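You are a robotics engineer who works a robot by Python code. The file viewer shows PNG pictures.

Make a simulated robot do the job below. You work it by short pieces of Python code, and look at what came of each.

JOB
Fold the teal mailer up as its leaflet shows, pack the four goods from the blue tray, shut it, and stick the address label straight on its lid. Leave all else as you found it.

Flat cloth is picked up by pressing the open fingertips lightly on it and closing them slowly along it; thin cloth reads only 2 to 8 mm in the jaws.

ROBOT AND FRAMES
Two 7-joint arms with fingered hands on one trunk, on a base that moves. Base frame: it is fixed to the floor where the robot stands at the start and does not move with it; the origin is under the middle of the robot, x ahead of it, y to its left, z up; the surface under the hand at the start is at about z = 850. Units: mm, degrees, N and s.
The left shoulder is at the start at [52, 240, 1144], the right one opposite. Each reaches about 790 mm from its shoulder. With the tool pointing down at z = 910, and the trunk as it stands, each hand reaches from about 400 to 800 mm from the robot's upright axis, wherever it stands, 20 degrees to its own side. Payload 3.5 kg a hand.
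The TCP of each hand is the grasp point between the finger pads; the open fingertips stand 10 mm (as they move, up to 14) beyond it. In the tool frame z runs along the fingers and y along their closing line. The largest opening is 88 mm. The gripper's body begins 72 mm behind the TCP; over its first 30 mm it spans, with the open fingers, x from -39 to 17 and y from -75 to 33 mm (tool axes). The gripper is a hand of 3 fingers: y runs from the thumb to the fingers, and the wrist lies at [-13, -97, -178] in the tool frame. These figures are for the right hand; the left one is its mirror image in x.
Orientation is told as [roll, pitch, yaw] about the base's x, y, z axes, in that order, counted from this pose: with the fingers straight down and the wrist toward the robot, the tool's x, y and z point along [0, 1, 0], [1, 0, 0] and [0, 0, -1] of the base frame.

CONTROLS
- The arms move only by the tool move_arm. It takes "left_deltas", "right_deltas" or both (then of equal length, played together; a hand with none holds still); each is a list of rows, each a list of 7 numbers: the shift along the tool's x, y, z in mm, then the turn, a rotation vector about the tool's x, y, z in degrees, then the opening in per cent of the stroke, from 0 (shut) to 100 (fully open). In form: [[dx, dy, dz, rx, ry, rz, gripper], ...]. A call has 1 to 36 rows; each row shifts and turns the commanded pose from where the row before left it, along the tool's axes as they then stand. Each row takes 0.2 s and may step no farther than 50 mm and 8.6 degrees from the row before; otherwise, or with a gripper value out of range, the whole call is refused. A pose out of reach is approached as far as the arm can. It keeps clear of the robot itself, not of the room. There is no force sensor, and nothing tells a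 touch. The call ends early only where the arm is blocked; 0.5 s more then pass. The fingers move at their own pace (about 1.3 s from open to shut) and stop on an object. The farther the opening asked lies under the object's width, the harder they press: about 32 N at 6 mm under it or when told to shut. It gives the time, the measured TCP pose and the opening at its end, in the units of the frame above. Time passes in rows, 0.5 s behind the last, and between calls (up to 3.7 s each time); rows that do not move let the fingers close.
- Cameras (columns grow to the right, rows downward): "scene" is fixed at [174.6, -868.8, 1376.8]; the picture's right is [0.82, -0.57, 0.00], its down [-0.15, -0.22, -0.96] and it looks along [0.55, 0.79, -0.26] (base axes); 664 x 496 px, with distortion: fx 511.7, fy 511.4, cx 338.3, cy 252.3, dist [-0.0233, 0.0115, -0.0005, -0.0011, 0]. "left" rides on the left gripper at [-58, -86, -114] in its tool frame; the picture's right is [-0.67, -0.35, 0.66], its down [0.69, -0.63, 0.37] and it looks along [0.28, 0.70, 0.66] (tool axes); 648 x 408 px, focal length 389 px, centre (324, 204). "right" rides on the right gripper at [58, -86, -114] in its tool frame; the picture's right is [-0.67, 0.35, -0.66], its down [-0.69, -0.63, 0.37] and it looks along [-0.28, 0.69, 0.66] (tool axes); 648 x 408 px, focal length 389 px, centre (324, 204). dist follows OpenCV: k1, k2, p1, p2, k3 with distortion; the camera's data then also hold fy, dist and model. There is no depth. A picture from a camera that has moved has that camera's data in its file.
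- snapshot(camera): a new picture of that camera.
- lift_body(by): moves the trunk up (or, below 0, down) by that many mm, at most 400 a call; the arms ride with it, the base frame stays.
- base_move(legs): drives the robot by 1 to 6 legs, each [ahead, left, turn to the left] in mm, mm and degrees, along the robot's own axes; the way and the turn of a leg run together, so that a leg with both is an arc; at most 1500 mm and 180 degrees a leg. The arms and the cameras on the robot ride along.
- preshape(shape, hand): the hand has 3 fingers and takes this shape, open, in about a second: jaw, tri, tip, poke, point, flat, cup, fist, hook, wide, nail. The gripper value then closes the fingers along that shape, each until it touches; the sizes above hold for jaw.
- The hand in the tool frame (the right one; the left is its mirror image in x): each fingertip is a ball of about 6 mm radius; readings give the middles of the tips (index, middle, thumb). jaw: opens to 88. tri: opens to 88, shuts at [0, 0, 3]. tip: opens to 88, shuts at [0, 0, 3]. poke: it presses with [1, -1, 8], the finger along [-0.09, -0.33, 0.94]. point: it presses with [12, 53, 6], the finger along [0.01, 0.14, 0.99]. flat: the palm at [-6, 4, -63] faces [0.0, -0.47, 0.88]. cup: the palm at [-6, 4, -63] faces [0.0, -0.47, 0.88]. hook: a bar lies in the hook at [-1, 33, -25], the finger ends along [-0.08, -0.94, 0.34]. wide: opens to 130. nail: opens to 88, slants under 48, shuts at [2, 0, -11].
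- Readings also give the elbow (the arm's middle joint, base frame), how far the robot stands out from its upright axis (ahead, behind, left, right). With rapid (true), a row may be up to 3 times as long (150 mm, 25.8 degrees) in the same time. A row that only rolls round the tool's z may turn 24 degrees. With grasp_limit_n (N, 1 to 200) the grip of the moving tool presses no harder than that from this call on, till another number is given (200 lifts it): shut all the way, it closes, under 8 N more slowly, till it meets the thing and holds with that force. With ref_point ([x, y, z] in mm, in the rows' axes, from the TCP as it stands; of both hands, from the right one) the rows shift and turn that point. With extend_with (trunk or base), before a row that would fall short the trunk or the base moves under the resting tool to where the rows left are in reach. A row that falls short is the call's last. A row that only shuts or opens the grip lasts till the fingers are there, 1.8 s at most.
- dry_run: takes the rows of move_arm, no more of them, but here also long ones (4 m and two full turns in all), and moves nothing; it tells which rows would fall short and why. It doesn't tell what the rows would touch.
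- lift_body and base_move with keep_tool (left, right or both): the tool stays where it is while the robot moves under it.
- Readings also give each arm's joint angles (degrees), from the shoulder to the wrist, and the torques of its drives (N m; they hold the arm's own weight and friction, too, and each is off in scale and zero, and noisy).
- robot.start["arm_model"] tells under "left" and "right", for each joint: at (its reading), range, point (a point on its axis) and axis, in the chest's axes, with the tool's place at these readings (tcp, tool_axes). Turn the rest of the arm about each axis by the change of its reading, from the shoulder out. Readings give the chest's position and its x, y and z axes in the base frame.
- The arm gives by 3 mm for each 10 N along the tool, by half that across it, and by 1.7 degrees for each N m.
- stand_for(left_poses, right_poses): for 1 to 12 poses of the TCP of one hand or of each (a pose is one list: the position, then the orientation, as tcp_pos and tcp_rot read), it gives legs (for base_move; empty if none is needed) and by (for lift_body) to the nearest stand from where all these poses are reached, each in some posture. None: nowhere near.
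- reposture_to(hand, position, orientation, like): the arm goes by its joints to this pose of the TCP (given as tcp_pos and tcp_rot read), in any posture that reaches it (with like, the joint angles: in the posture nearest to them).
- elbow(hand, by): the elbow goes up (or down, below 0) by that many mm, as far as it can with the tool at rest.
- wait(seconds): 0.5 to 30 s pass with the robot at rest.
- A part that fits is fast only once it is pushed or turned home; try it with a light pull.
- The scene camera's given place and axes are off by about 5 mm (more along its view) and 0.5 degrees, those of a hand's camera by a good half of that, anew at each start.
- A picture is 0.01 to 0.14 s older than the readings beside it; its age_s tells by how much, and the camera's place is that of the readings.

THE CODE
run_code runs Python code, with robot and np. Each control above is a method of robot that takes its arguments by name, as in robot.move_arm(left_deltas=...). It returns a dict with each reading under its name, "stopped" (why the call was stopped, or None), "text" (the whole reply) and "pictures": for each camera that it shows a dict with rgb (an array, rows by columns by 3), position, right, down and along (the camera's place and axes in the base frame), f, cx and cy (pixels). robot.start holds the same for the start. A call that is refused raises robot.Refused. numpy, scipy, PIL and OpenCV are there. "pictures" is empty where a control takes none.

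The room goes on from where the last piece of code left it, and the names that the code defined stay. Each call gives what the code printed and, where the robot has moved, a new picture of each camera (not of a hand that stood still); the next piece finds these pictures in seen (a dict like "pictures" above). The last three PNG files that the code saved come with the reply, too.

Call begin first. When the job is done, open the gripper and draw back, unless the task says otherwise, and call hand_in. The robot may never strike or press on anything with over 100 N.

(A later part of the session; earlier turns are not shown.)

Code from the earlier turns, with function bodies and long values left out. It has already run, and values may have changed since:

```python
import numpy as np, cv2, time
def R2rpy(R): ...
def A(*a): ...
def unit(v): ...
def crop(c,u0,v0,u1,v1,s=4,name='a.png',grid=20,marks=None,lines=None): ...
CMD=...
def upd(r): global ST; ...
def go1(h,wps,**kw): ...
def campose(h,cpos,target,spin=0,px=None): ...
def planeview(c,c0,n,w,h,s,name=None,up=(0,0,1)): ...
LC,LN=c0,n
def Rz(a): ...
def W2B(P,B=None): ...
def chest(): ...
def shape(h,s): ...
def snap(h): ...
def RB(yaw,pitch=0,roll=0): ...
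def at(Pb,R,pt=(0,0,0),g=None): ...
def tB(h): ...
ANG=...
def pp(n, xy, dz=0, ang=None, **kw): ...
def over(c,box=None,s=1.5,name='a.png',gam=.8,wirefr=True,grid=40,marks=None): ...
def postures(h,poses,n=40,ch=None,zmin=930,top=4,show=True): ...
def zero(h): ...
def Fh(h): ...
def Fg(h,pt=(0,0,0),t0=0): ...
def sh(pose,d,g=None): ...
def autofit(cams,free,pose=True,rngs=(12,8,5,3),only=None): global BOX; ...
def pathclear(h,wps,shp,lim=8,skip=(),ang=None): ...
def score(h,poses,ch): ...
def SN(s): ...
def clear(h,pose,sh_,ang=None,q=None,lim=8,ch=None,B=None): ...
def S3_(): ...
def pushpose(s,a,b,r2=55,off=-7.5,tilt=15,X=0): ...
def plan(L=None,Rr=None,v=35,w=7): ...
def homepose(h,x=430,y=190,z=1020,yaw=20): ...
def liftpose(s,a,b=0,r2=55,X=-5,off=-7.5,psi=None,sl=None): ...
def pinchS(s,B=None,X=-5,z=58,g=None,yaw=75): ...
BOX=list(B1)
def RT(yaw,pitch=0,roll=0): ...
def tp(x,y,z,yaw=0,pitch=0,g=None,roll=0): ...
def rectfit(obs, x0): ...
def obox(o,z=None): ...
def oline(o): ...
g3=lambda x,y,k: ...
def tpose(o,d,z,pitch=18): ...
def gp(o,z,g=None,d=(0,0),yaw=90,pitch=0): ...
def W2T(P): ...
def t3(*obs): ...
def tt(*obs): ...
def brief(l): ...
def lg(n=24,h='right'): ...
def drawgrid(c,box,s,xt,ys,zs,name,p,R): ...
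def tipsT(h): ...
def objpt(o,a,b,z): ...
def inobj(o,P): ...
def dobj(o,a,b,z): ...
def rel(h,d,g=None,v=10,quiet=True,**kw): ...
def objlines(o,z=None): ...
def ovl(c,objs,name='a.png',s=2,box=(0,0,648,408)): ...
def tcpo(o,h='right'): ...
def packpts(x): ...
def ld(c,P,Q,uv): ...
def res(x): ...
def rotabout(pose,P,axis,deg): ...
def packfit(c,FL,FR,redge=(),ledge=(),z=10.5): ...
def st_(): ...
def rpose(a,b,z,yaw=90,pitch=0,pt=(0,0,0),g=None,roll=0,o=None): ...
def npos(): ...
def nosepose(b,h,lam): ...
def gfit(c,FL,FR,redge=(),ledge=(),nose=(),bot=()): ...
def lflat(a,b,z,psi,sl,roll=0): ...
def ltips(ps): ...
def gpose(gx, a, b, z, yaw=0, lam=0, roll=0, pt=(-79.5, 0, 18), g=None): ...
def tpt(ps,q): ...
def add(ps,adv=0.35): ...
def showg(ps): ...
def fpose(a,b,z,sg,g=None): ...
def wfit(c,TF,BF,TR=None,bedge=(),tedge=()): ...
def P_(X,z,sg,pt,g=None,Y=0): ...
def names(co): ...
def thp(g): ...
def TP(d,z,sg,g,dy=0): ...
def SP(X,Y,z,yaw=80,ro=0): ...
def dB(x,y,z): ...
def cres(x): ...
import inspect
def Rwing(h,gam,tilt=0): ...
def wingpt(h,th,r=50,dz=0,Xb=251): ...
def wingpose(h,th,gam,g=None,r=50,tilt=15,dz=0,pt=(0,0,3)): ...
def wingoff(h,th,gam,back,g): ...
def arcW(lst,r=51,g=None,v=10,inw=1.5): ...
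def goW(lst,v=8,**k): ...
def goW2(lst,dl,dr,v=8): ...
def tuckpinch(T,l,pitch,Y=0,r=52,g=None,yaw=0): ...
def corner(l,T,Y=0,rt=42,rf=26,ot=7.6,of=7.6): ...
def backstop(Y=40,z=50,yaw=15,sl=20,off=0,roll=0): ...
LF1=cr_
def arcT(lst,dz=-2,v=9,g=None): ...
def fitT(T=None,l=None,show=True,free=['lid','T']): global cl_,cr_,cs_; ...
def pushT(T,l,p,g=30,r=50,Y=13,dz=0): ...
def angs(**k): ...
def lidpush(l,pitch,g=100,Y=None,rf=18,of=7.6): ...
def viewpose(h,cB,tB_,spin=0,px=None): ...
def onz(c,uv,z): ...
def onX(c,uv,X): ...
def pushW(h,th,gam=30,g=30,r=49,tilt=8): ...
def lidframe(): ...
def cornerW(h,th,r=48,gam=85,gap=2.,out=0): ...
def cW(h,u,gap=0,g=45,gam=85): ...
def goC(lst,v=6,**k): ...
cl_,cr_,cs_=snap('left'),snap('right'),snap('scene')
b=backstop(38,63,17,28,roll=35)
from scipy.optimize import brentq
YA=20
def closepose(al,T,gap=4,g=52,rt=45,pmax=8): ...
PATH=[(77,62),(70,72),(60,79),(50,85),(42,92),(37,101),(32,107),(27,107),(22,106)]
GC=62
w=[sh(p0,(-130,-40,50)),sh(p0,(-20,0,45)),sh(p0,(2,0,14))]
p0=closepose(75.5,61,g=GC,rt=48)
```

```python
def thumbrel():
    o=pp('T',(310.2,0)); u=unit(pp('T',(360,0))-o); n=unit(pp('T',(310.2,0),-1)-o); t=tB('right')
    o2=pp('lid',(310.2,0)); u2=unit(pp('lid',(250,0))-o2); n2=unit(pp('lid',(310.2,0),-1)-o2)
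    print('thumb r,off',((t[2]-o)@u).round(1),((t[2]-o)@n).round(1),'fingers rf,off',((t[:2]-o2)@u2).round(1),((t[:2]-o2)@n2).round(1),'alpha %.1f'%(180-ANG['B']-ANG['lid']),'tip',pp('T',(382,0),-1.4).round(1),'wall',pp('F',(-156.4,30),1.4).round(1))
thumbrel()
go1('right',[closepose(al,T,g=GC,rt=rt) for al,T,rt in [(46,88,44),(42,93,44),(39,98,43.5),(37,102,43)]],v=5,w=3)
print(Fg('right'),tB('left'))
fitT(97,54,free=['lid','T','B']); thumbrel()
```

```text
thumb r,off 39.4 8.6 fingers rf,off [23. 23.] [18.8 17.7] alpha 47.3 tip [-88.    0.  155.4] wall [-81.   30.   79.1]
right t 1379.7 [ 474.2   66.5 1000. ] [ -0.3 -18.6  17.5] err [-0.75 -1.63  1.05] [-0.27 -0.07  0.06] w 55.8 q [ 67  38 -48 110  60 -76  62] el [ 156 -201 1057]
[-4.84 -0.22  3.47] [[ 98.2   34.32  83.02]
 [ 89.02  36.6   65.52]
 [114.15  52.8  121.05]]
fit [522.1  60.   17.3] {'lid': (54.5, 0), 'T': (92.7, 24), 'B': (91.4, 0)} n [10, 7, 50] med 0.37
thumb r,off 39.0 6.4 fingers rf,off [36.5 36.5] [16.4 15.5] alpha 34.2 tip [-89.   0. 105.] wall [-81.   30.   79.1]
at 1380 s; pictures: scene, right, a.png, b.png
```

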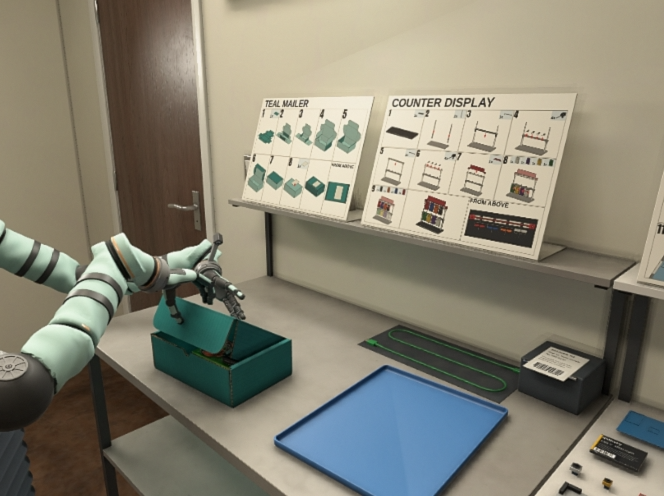

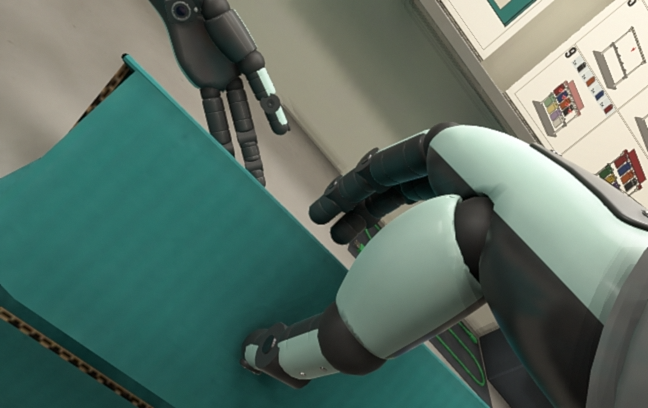

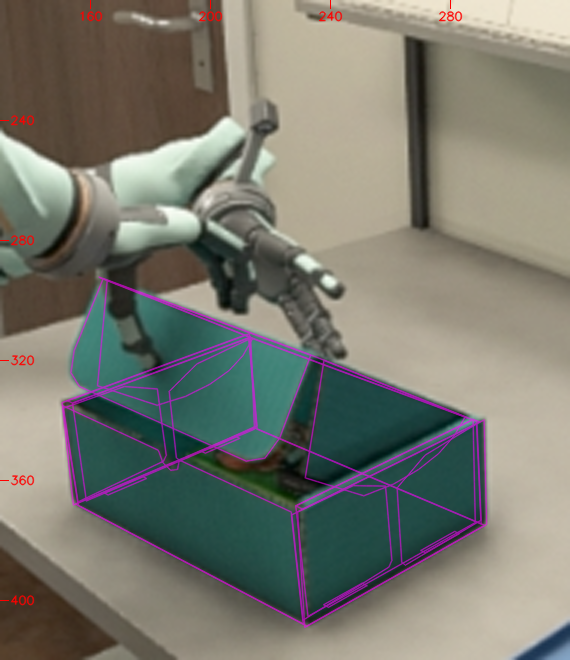

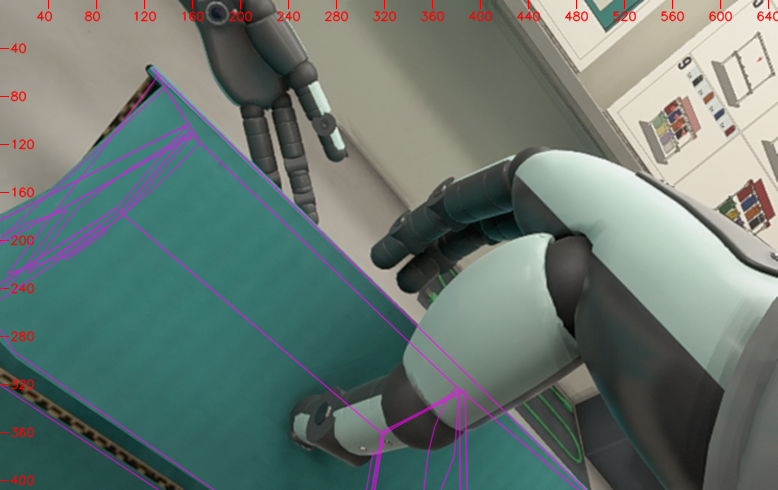

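```python
go1('right',[closepose(al,T,g=GC,rt=40,gap=5) for al,T in [(34.5,99),(34,104),(33.5,108)]],v=4,w=3)
print(Fg('right'),tB('left'))
fitT(103,55,free=['lid','T','B','F']); thumbrel(); crop(cr_,0,200,300,408,3,'c.png')
```

```text
right t 1380.9 [478.4  66.2 990.8] [ -0.4 -18.6  17.4] err [-0.94 -1.47  0.18] [-0.43  0.11 -0.02] w 54.3 q [ 66  38 -48 108  59 -75  61] el [ 158 -199 1050]
[-4.73  0.26  2.94] [[ 94.99  36.5   82.07]
 [ 85.67  39.19  63.84]
 [110.83  54.93 120.17]]
fit [522.7  60.4  17.5] {'lid': (56.9, 0), 'T': (100.2, 21), 'B': (91.2, 0), 'F': (87.9, 15)} n [8, 9, 48] med 0.34
thumb r,off 37.9 6.8 fingers rf,off [44.7 44.6] [14.9 13.9] alpha 31.9 tip [-81.3   0.   94.1] wall [-80.2  30.   79.1]
at 1381 s; pictures: scene, right, a.png, b.png, c.png
```

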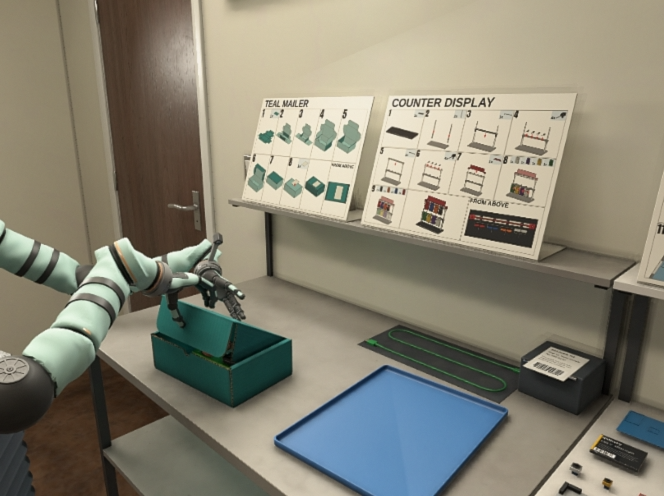

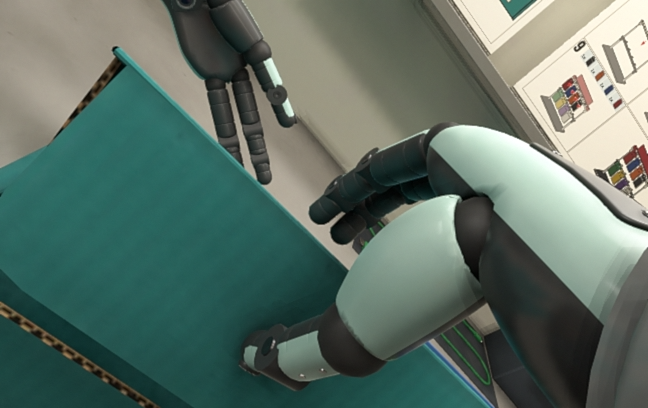

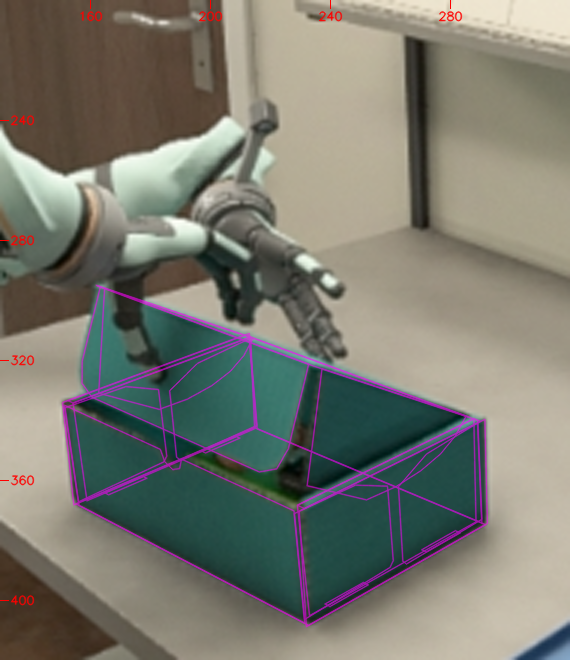

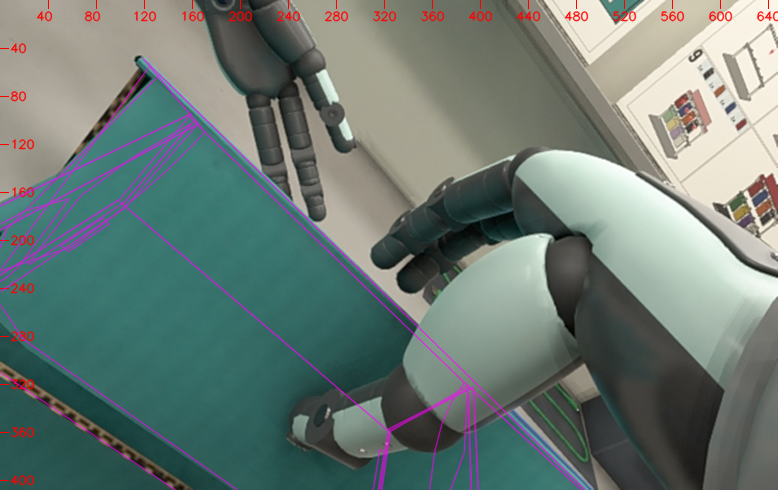

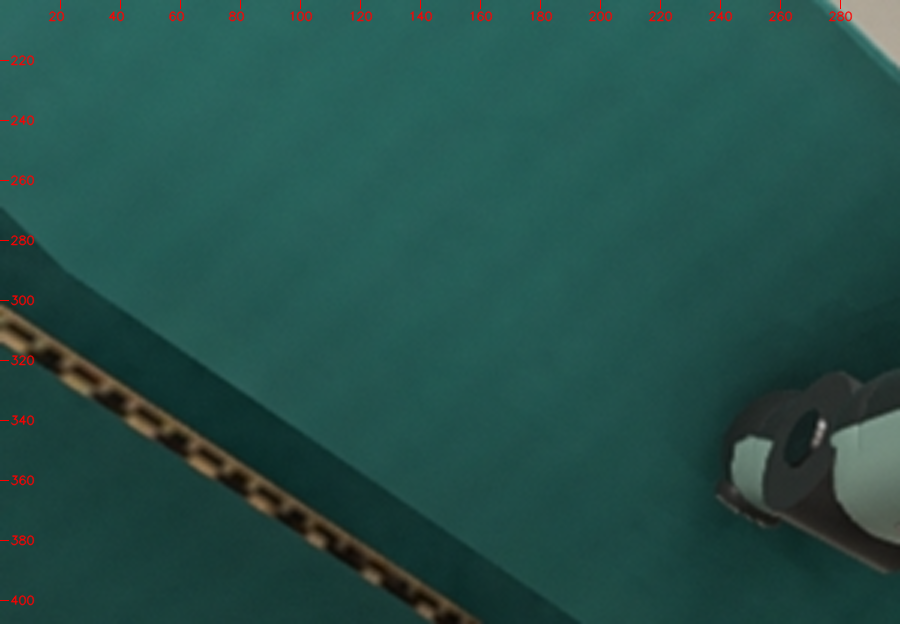

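```python
def thm(al,T,r=38): return pp('T',(310.2+r,YA),-7.0,T=T,lid=180-ANG['B']-al)
def stepclose(lst,r=38,v=4):
    a0=thm(180-ANG['B']-ANG['lid'],ANG['T'],r); tp_=A(0,-(6.5+0.435*GC),2.5); P0=CMD['right'][0]+CMD['right'][1]@tp_; w=[]
    for al,T,p in lst:
        R=RB(0,p); w.append([P0+Rz(BOX[2])@(thm(al,T,r)-a0)-R@tp_,R,GC])
    go1('right',w,v=v,w=3)
stepclose([(31.5,106.5,-18),(29,106.5,-20)])
print(Fg('right'))
fitT(106,60,free=['lid','T','B','F']); thumbrel(); crop(cr_,0,200,300,408,3,'c.png')
```

```text
right t 1382.1 [479.7  67.5 980.9] [ -0.2 -19.6  17.5] err [-0.84 -0.64 -0.8 ] [-0.3   0.32 -0.05] w 53.2 q [ 64  37 -48 108  56 -73  61] el [ 150 -198 1040]
[-4.29 -0.14  2.19]
fit [523.5  60.4  17.4] {'lid': (62.1, 0), 'T': (104.4, 26), 'B': (90.6, 0), 'F': (87.4, 16)} n [6, 8, 54] med 0.28
thumb r,off 33.8 4.6 fingers rf,off [50.5 50.4] [15.4 14.3] alpha 27.3 tip [-76.2   0.   79.9] wall [-80.8  30.   79.1]
at 1382 s; pictures: scene, right, a.png, b.png, c.png
```

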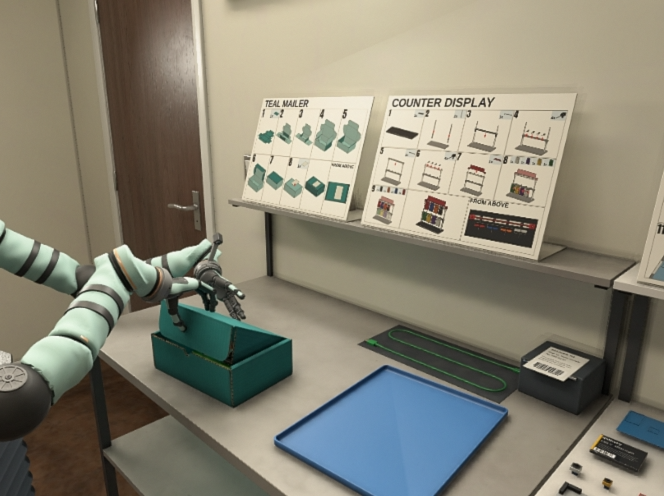

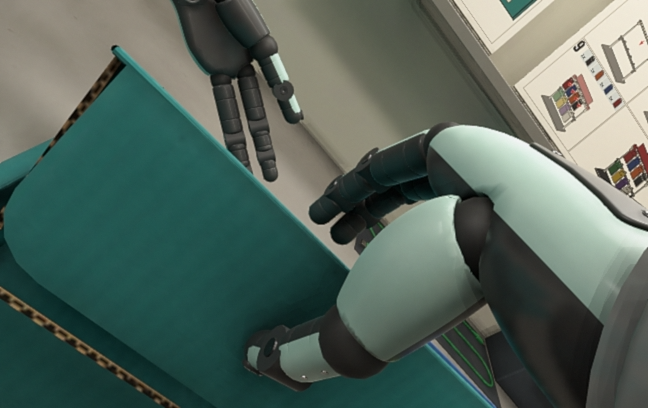

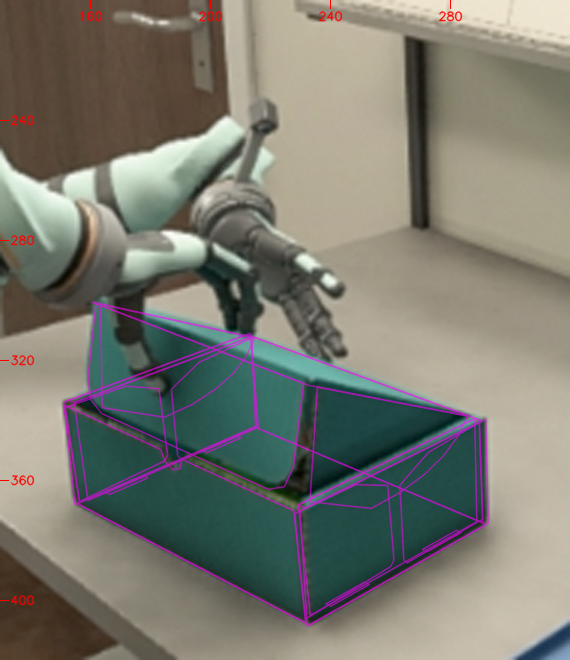

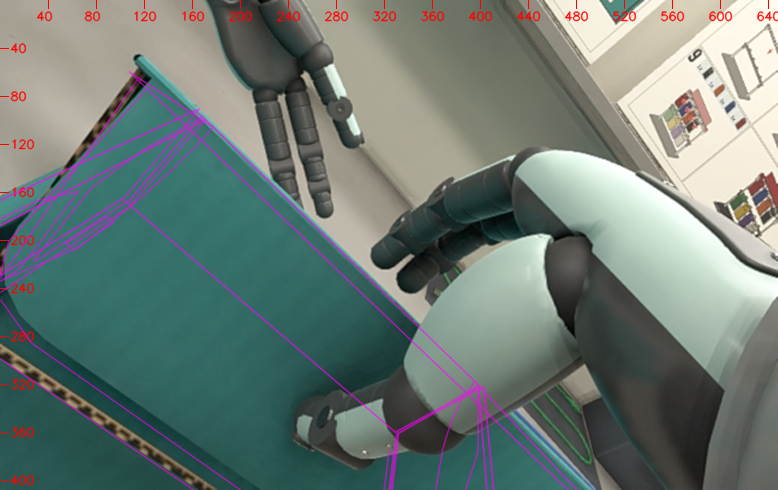

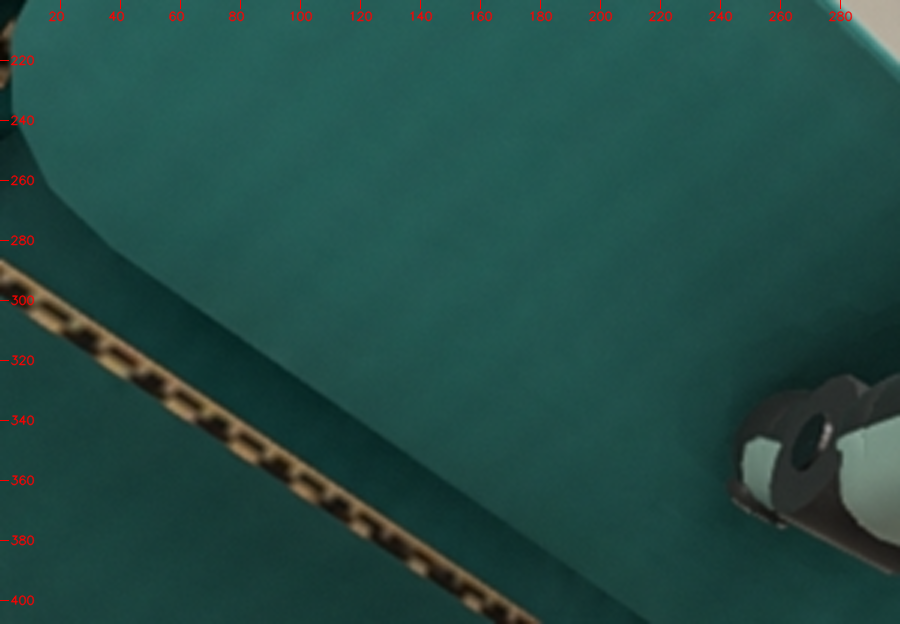

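```python
ANG['lid']=60.8; ANG['T']=106.5
stepclose([(25,106,-21),(21.5,104.5,-23),(19.5,103,-24)],r=37)
print(Fg('right'),tB('right'))
fitT(102,70,free=['lid','T','B','F']); thumbrel(); crop(cs_,135,280,305,420,5,'c.png')
```

```text
right t 1384.2 [473.3  64.7 960. ] [ -0.2 -23.8  17.4] err [-0.08 -1.17 -0.31] [-0.23  0.14 -0.11] w 54.3 q [ 58  38 -48 111  46 -67  60] el [ 133 -201 1017]
[-2.96  0.    1.7 ] [[-14.62  24.41 121.56]
 [-15.09   9.71 120.64]
 [-76.59  18.83  92.83]]
fit [523.6  59.9  17.7] {'lid': (66.7, 0), 'T': (105.8, 11), 'B': (91.8, 0), 'F': (88.6, 19)} n [6, 9, 40] med 0.32
thumb r,off 43.4 5.4 fingers rf,off [53.7 53.6] [6.3 5.2] alpha 21.5 tip [-75.3   0.   64.1] wall [-79.2  30.   79.1]
at 1384 s; pictures: scene, right, a.png, b.png, c.png
```

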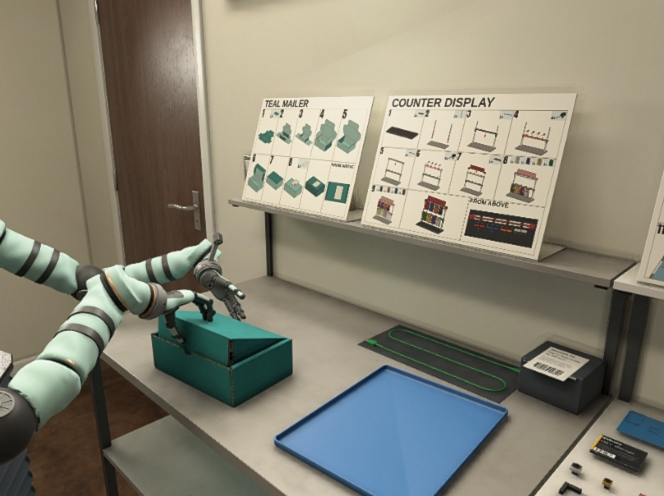

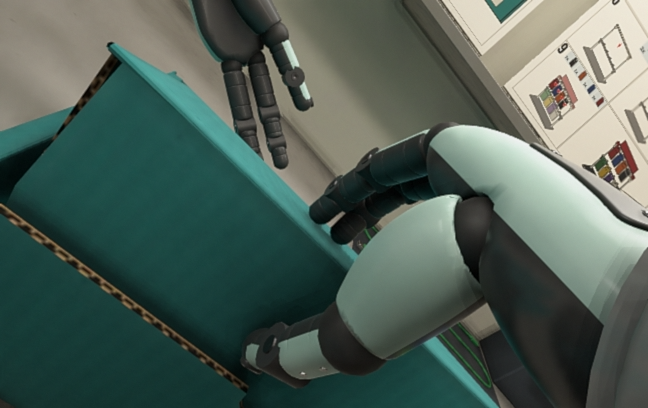

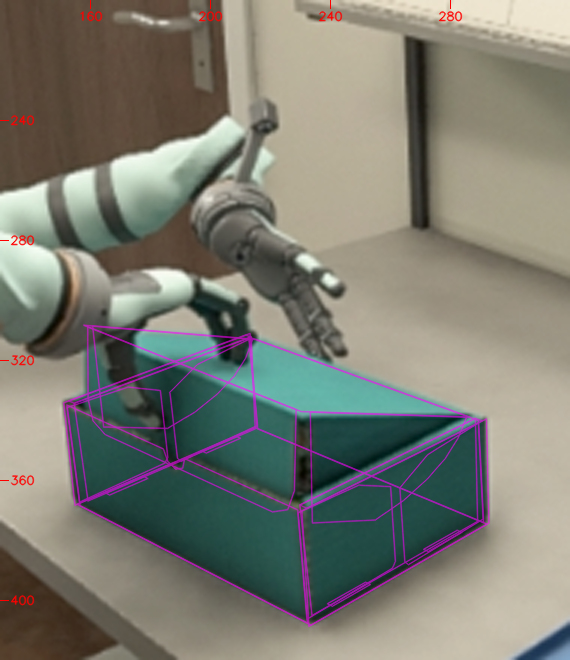

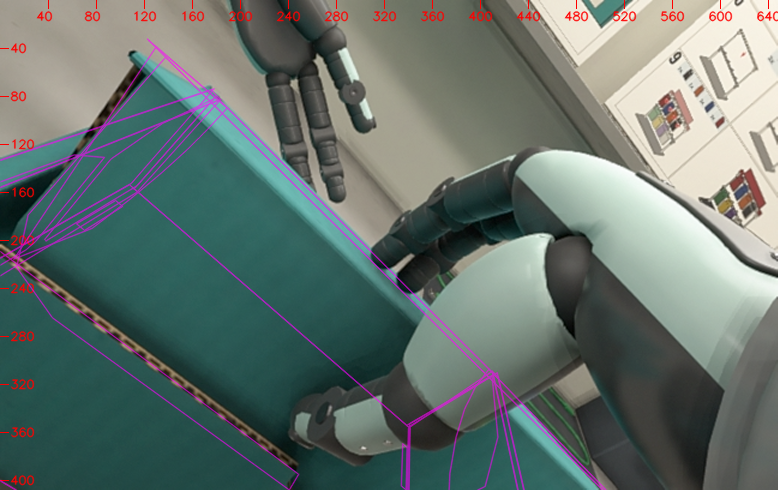

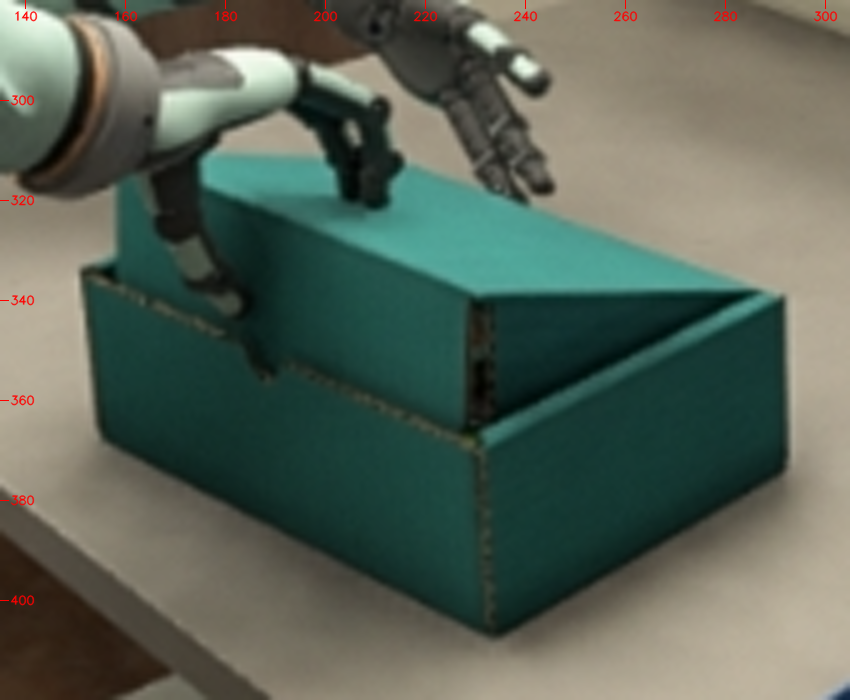

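```python
FP_=A(-2,6.5+0.435*GC,2.5)
def fpos(X,z,p,Y=18): return at((X,Y,z),RB(0,p),FP_,GC)
print(W2B(CMD['right'][0]+CMD['right'][1]@FP_,BOX))
go1('right',[fpos(-19,119,-14),fpos(-23,118,-3),fpos(-26,117,8)],v=6,w=3); print(tB('right'),Fg('right'))
zero('right')
go1('right',[fpos(-29,107,8),fpos(-31,97,8)],v=5,quiet=True); print(tB('right'),Fh('right'))
fitT(93,84,free=['lid','B','F']); crop(cs_,135,280,305,420,5,'c.png')
```

```text
[-14.45  18.8  121.64]
right t 1387.1 [463.9  60.7 974.1] [-0.3  7.9 17.6] err [ 2.39 -0.38 -0.03] [-0.25 -0.19 -0.06] w 52.9 q [ 79  35 -55  93  91 -95  62] el [ 196 -173 1107]
[[-23.37  24.14 117.14]
 [-26.62  10.14 117.15]
 [-89.3   18.25 125.91]] [-0.4   0.07  0.73]
[[-29.66  23.74  97.65]
 [-29.71   9.24  96.72]
 [-95.62  17.85 106.2 ]] [0.46 0.31 1.14]
fit [522.4  67.6  19.2] {'lid': (74.5, 0), 'B': (98.2, 0), 'F': (83.1, 19)} n [3, 23, 35] med 0.30
at 1389 s; pictures: scene, right, a.png, b.png, c.png
```

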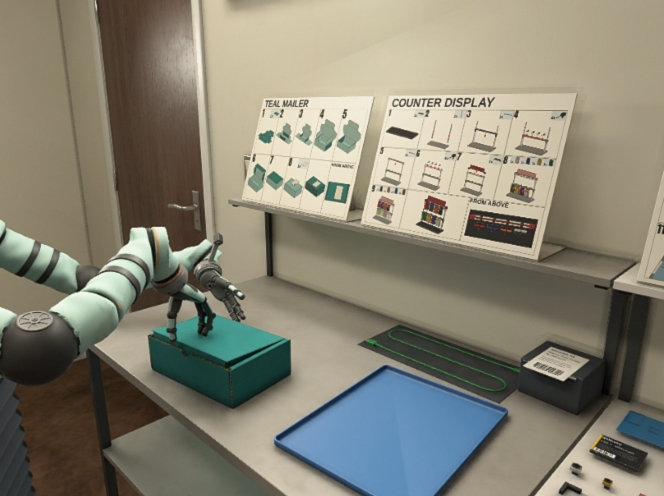

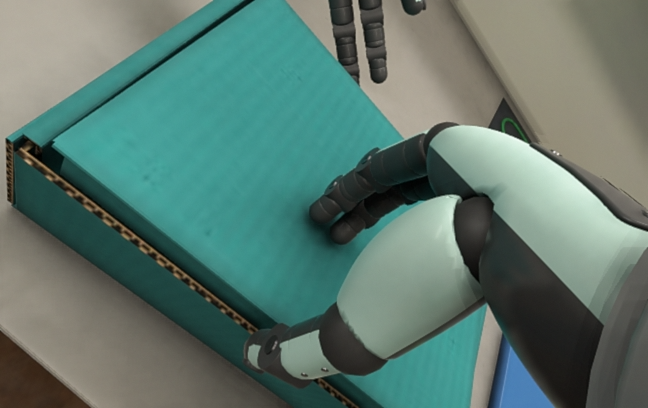

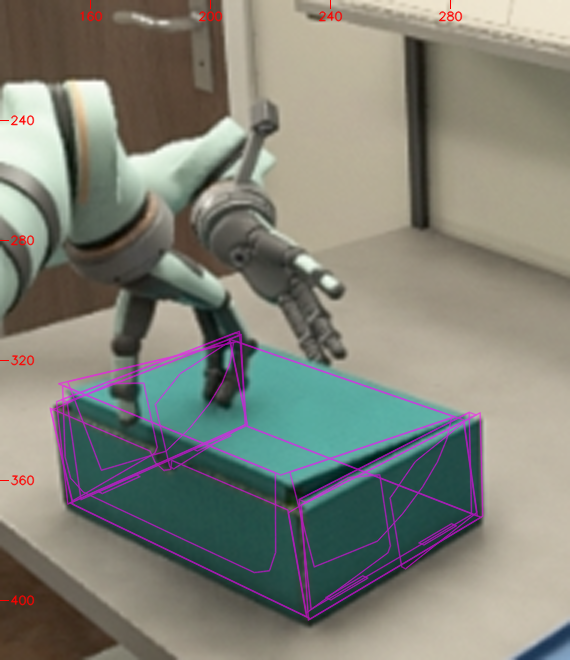

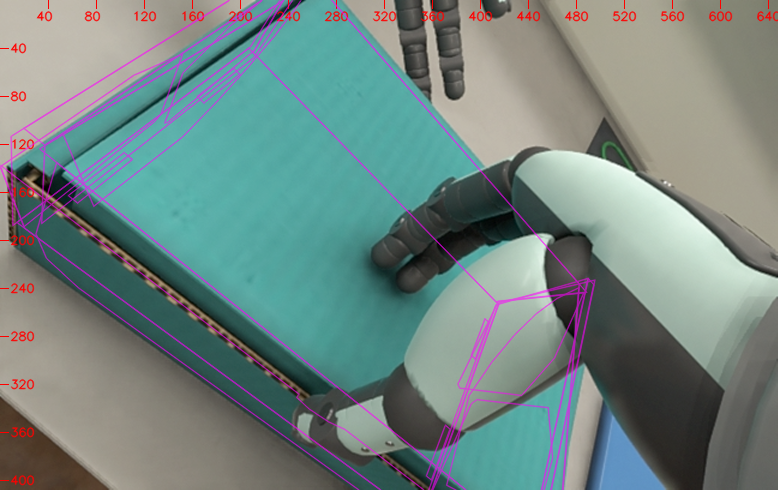

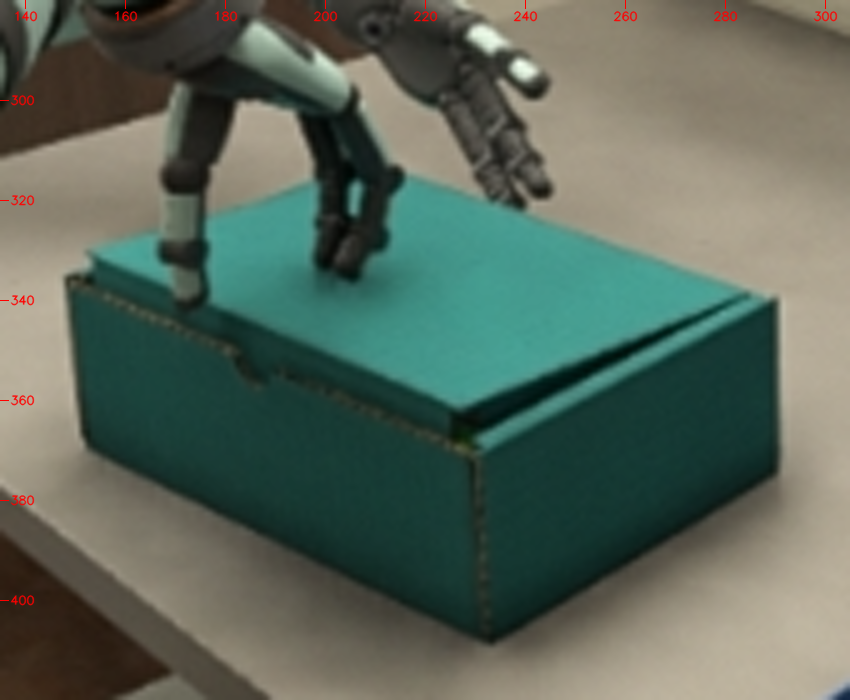

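```python
BOX[:]=[520.5,59.3,17.7]; ANG.update(B=90,F=87,lid=84,T=93)
zero('right')
for i in range(9):
    go1('right',[[CMD['right'][0]+A(0,0,-1.8),None,None]],quiet=True); f=Fh('right'); print(tB('right')[:2,2],f)
    if f[2]>6: break
cl_,cr_,cs_=snap('left'),snap('right'),snap('scene')
crop(cs_,135,280,305,420,5,'c.png'); crop(cr_,0,0,400,408,2,'b.png')
```

```text
[94.79 94.35] [-0.68 -0.38 -0.62]
[94.55 94.11] [-0.85 -0.48  0.83]
[91.45 91.01] [-0.67 -0.71  0.62]
[90.85 90.41] [-0.71 -0.99  0.14]
[88.49 88.05] [-0.38 -0.66 -0.35]
[86.06 86.45] [-0.57 -0.01  0.07]
[84.62 85.01] [-0.33 -0.42  1.67]
[85.55 82.93] [-0.54 -0.43  4.94]
[85.2  84.75] [ 0.07 -1.12  9.73]
at 1394 s; pictures: scene, right, c.png, b.png
```

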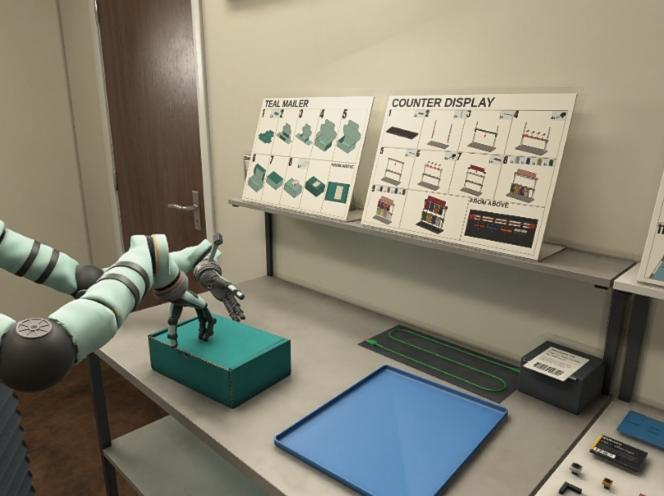

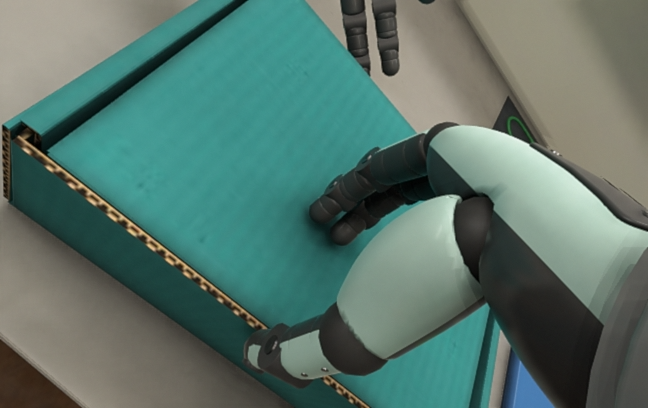

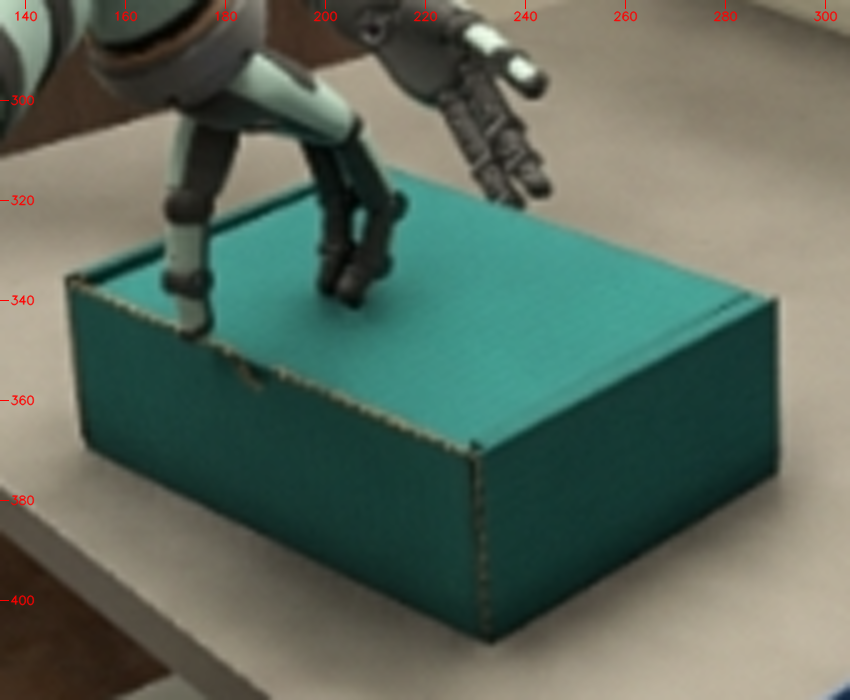

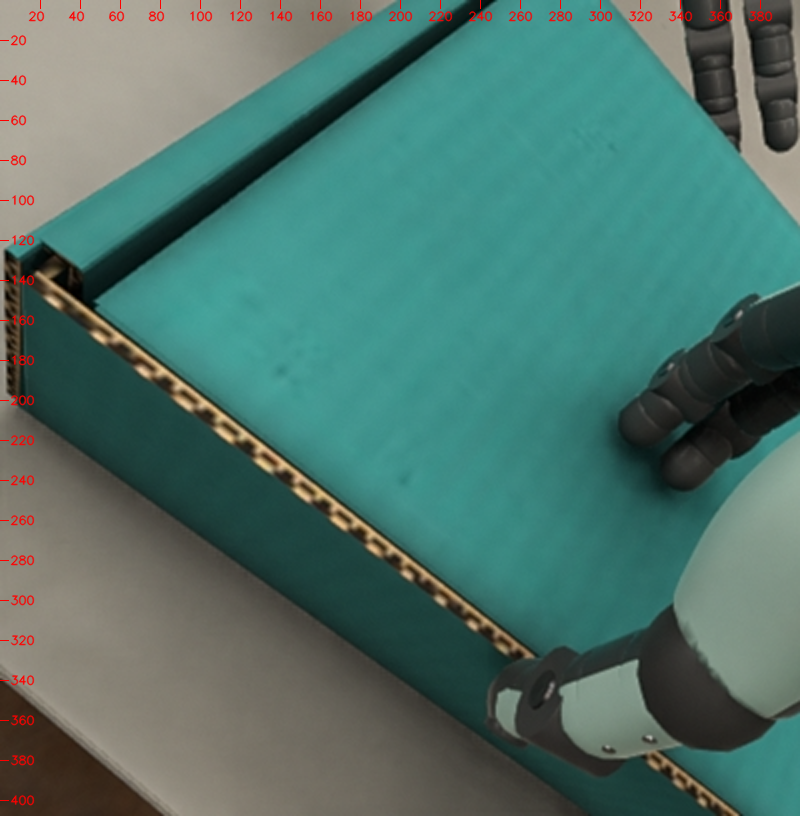

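```python
go1('right',[[CMD['right'][0]+A(0,0,10),None,None]],v=2.5,quiet=True)
go1('right',[[CMD['right'][0]+A(0,0,25),None,None]],v=6,quiet=True)
c_a=snap('right'); upd(robot.wait(seconds=3))
cl_,cr_,cs_=snap('left'),snap('right'),snap('scene')
crop(cs_,135,280,305,420,5,'c.png'); crop(cr_,0,0,400,408,2,'b.png')
print(np.abs(c_a['rgb'].astype(float)-cr_['rgb']).mean())
```

```text
6.38078829782942
at 1400 s; pictures: scene, right, c.png, b.png
```

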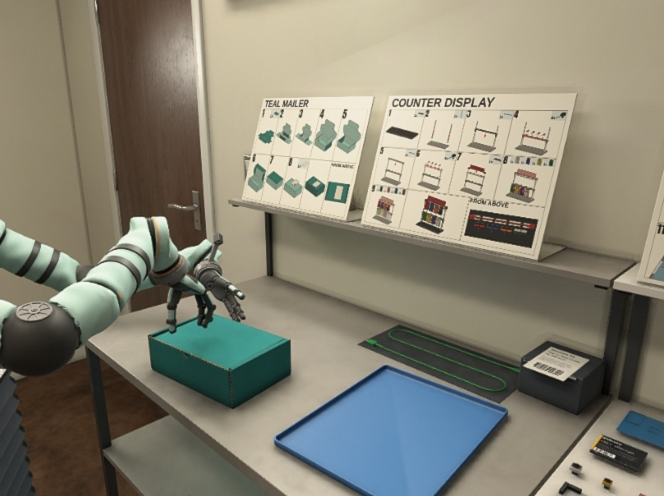

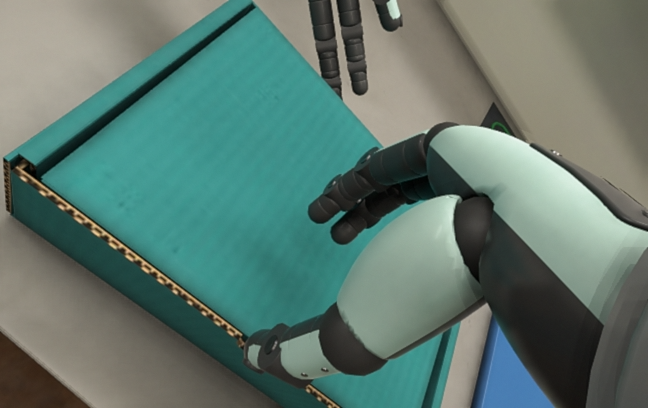

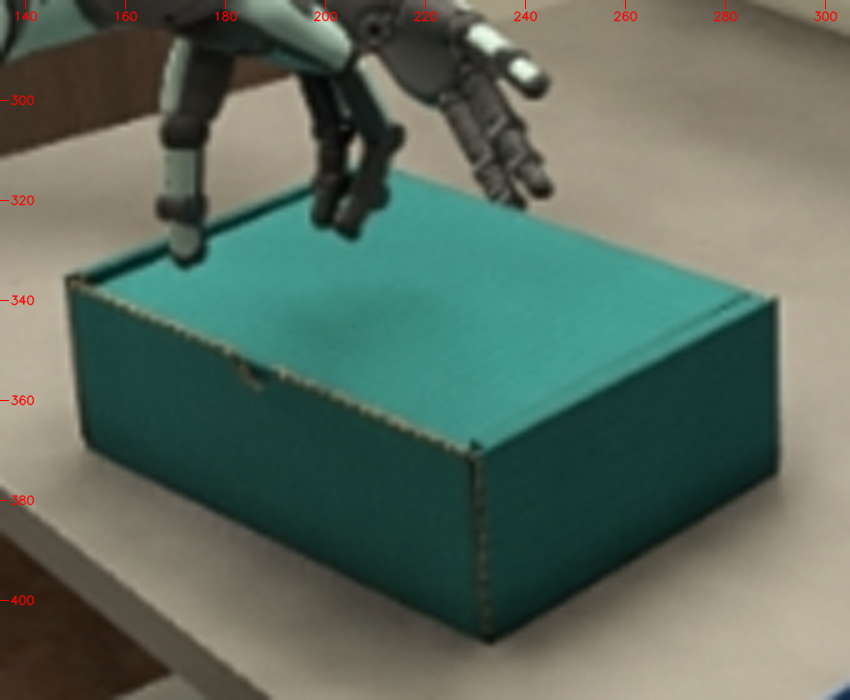

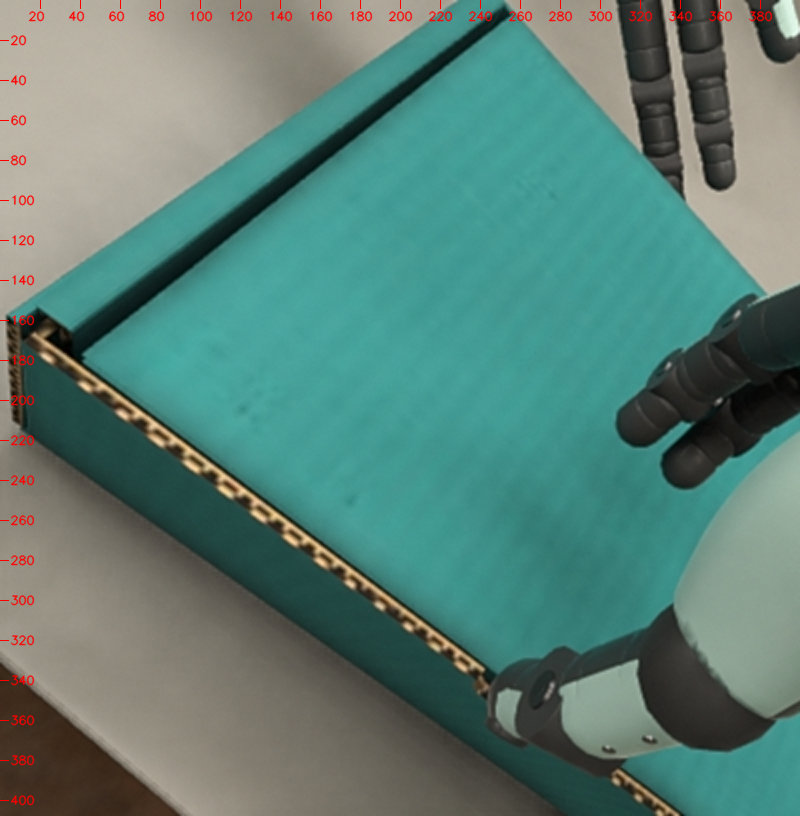

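```python
b0=[CMD['left'][0].copy(),CMD['left'][1].copy(),None]
ANG.update(lid=91,T=89)
go1('left',[sh(b0,(20,0,0)),sh(b0,(25,40,20)),sh(b0,(20,150,60))],v=20,quiet=True)
go1('right',[sh(CMD['right'],(-10,-70,90),40)],quiet=True,grasp_limit_n=200)
cl_,cr_,cs_=snap('left'),snap('right'),snap('scene')
autofit([cl_,cr_,cs_],['B','F','lid'],rngs=(5,4,3))
over(cl_,None,1.3,'a.png'); over(cr_,None,1.3,'b.png')
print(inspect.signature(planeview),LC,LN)
```

```text
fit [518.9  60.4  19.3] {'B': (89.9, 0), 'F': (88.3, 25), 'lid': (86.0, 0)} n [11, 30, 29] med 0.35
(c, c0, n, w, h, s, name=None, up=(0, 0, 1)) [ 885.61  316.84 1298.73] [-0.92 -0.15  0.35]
at 1404 s; pictures: scene, right, left, a.png, b.png
```

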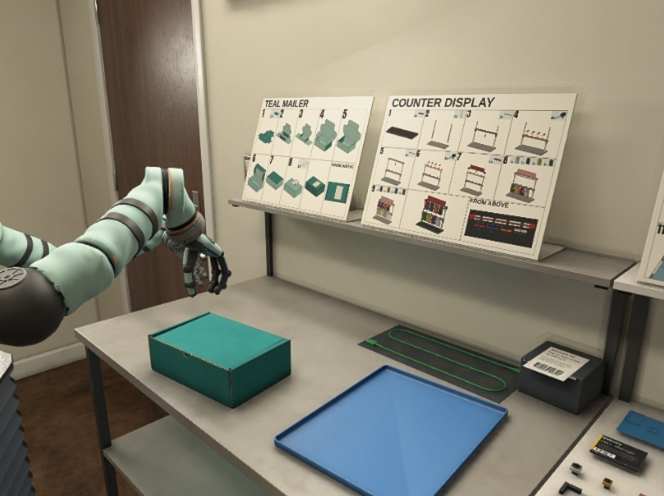

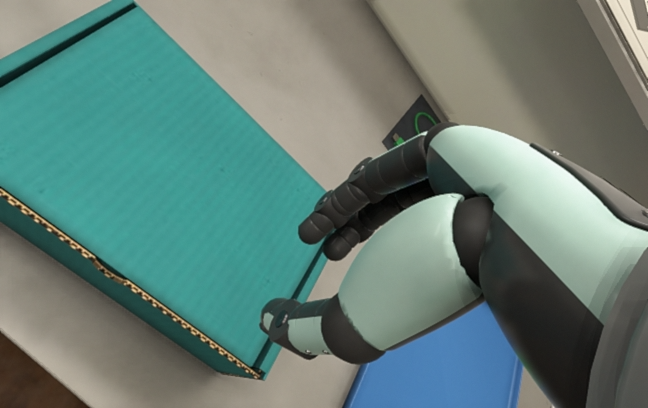

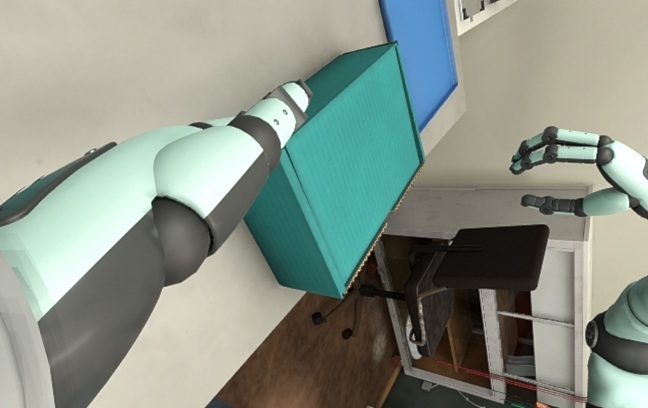

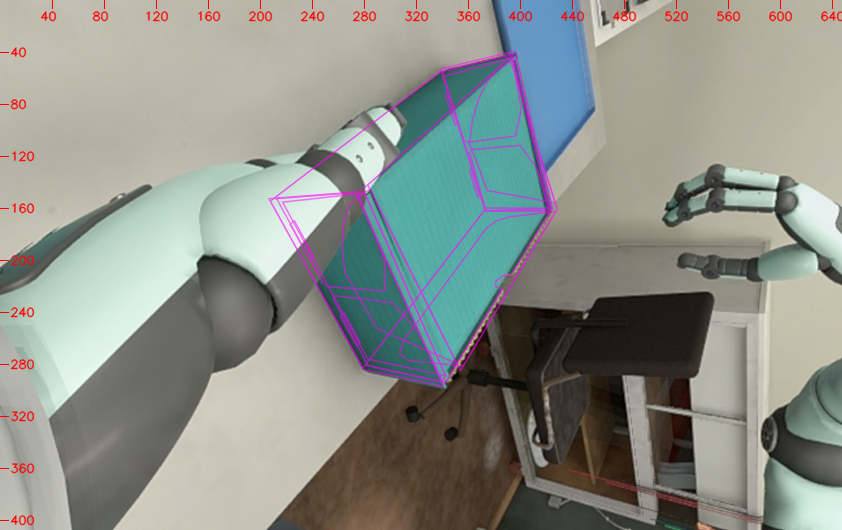

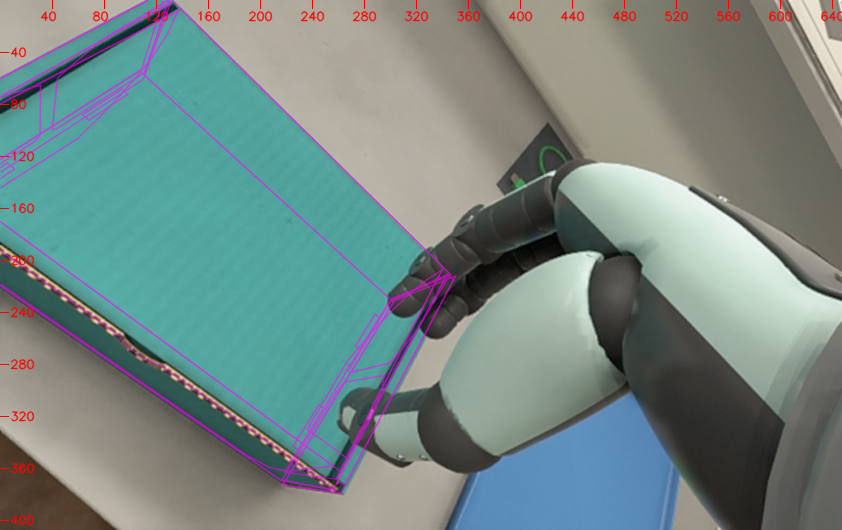

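```python
ANG.update(lid=91,T=89)
go1('left',[sh(CMD['left'],(-40,70,60))],quiet=True); shape('left','jaw')
rt_=unit(np.cross([0,0,1],LN)); up_=np.cross(LN,rt_)
print(rt_,up_)
tgt=LC+rt_*70-up_*75
for spin in (0,20,40):
    p,R=campose('left',tgt+LN*270-A(0,0,40),tgt,spin,(480,150)); print(spin,W2T(p),R2rpy(R),score('left',[[p,R]],chest()))
planeview(LF1,LC,LN,420,360,3,'a.png')
```

```text
[ 0.16 -0.99  0.  ] [0.35 0.06 0.94]
0 [ 397.23 -264.12  399.41] [ -6.07 -40.67  18.52] 44.206080349831076
20 [ 402.25 -266.7   422.71] [ 19.68 -40.2   -2.67] 39.05389547612212
40 [ 406.48 -277.26  443.81] [ 42.45 -33.1  -20.74] 32.72984475284533
at 1406 s; pictures: scene, left, a.png
```

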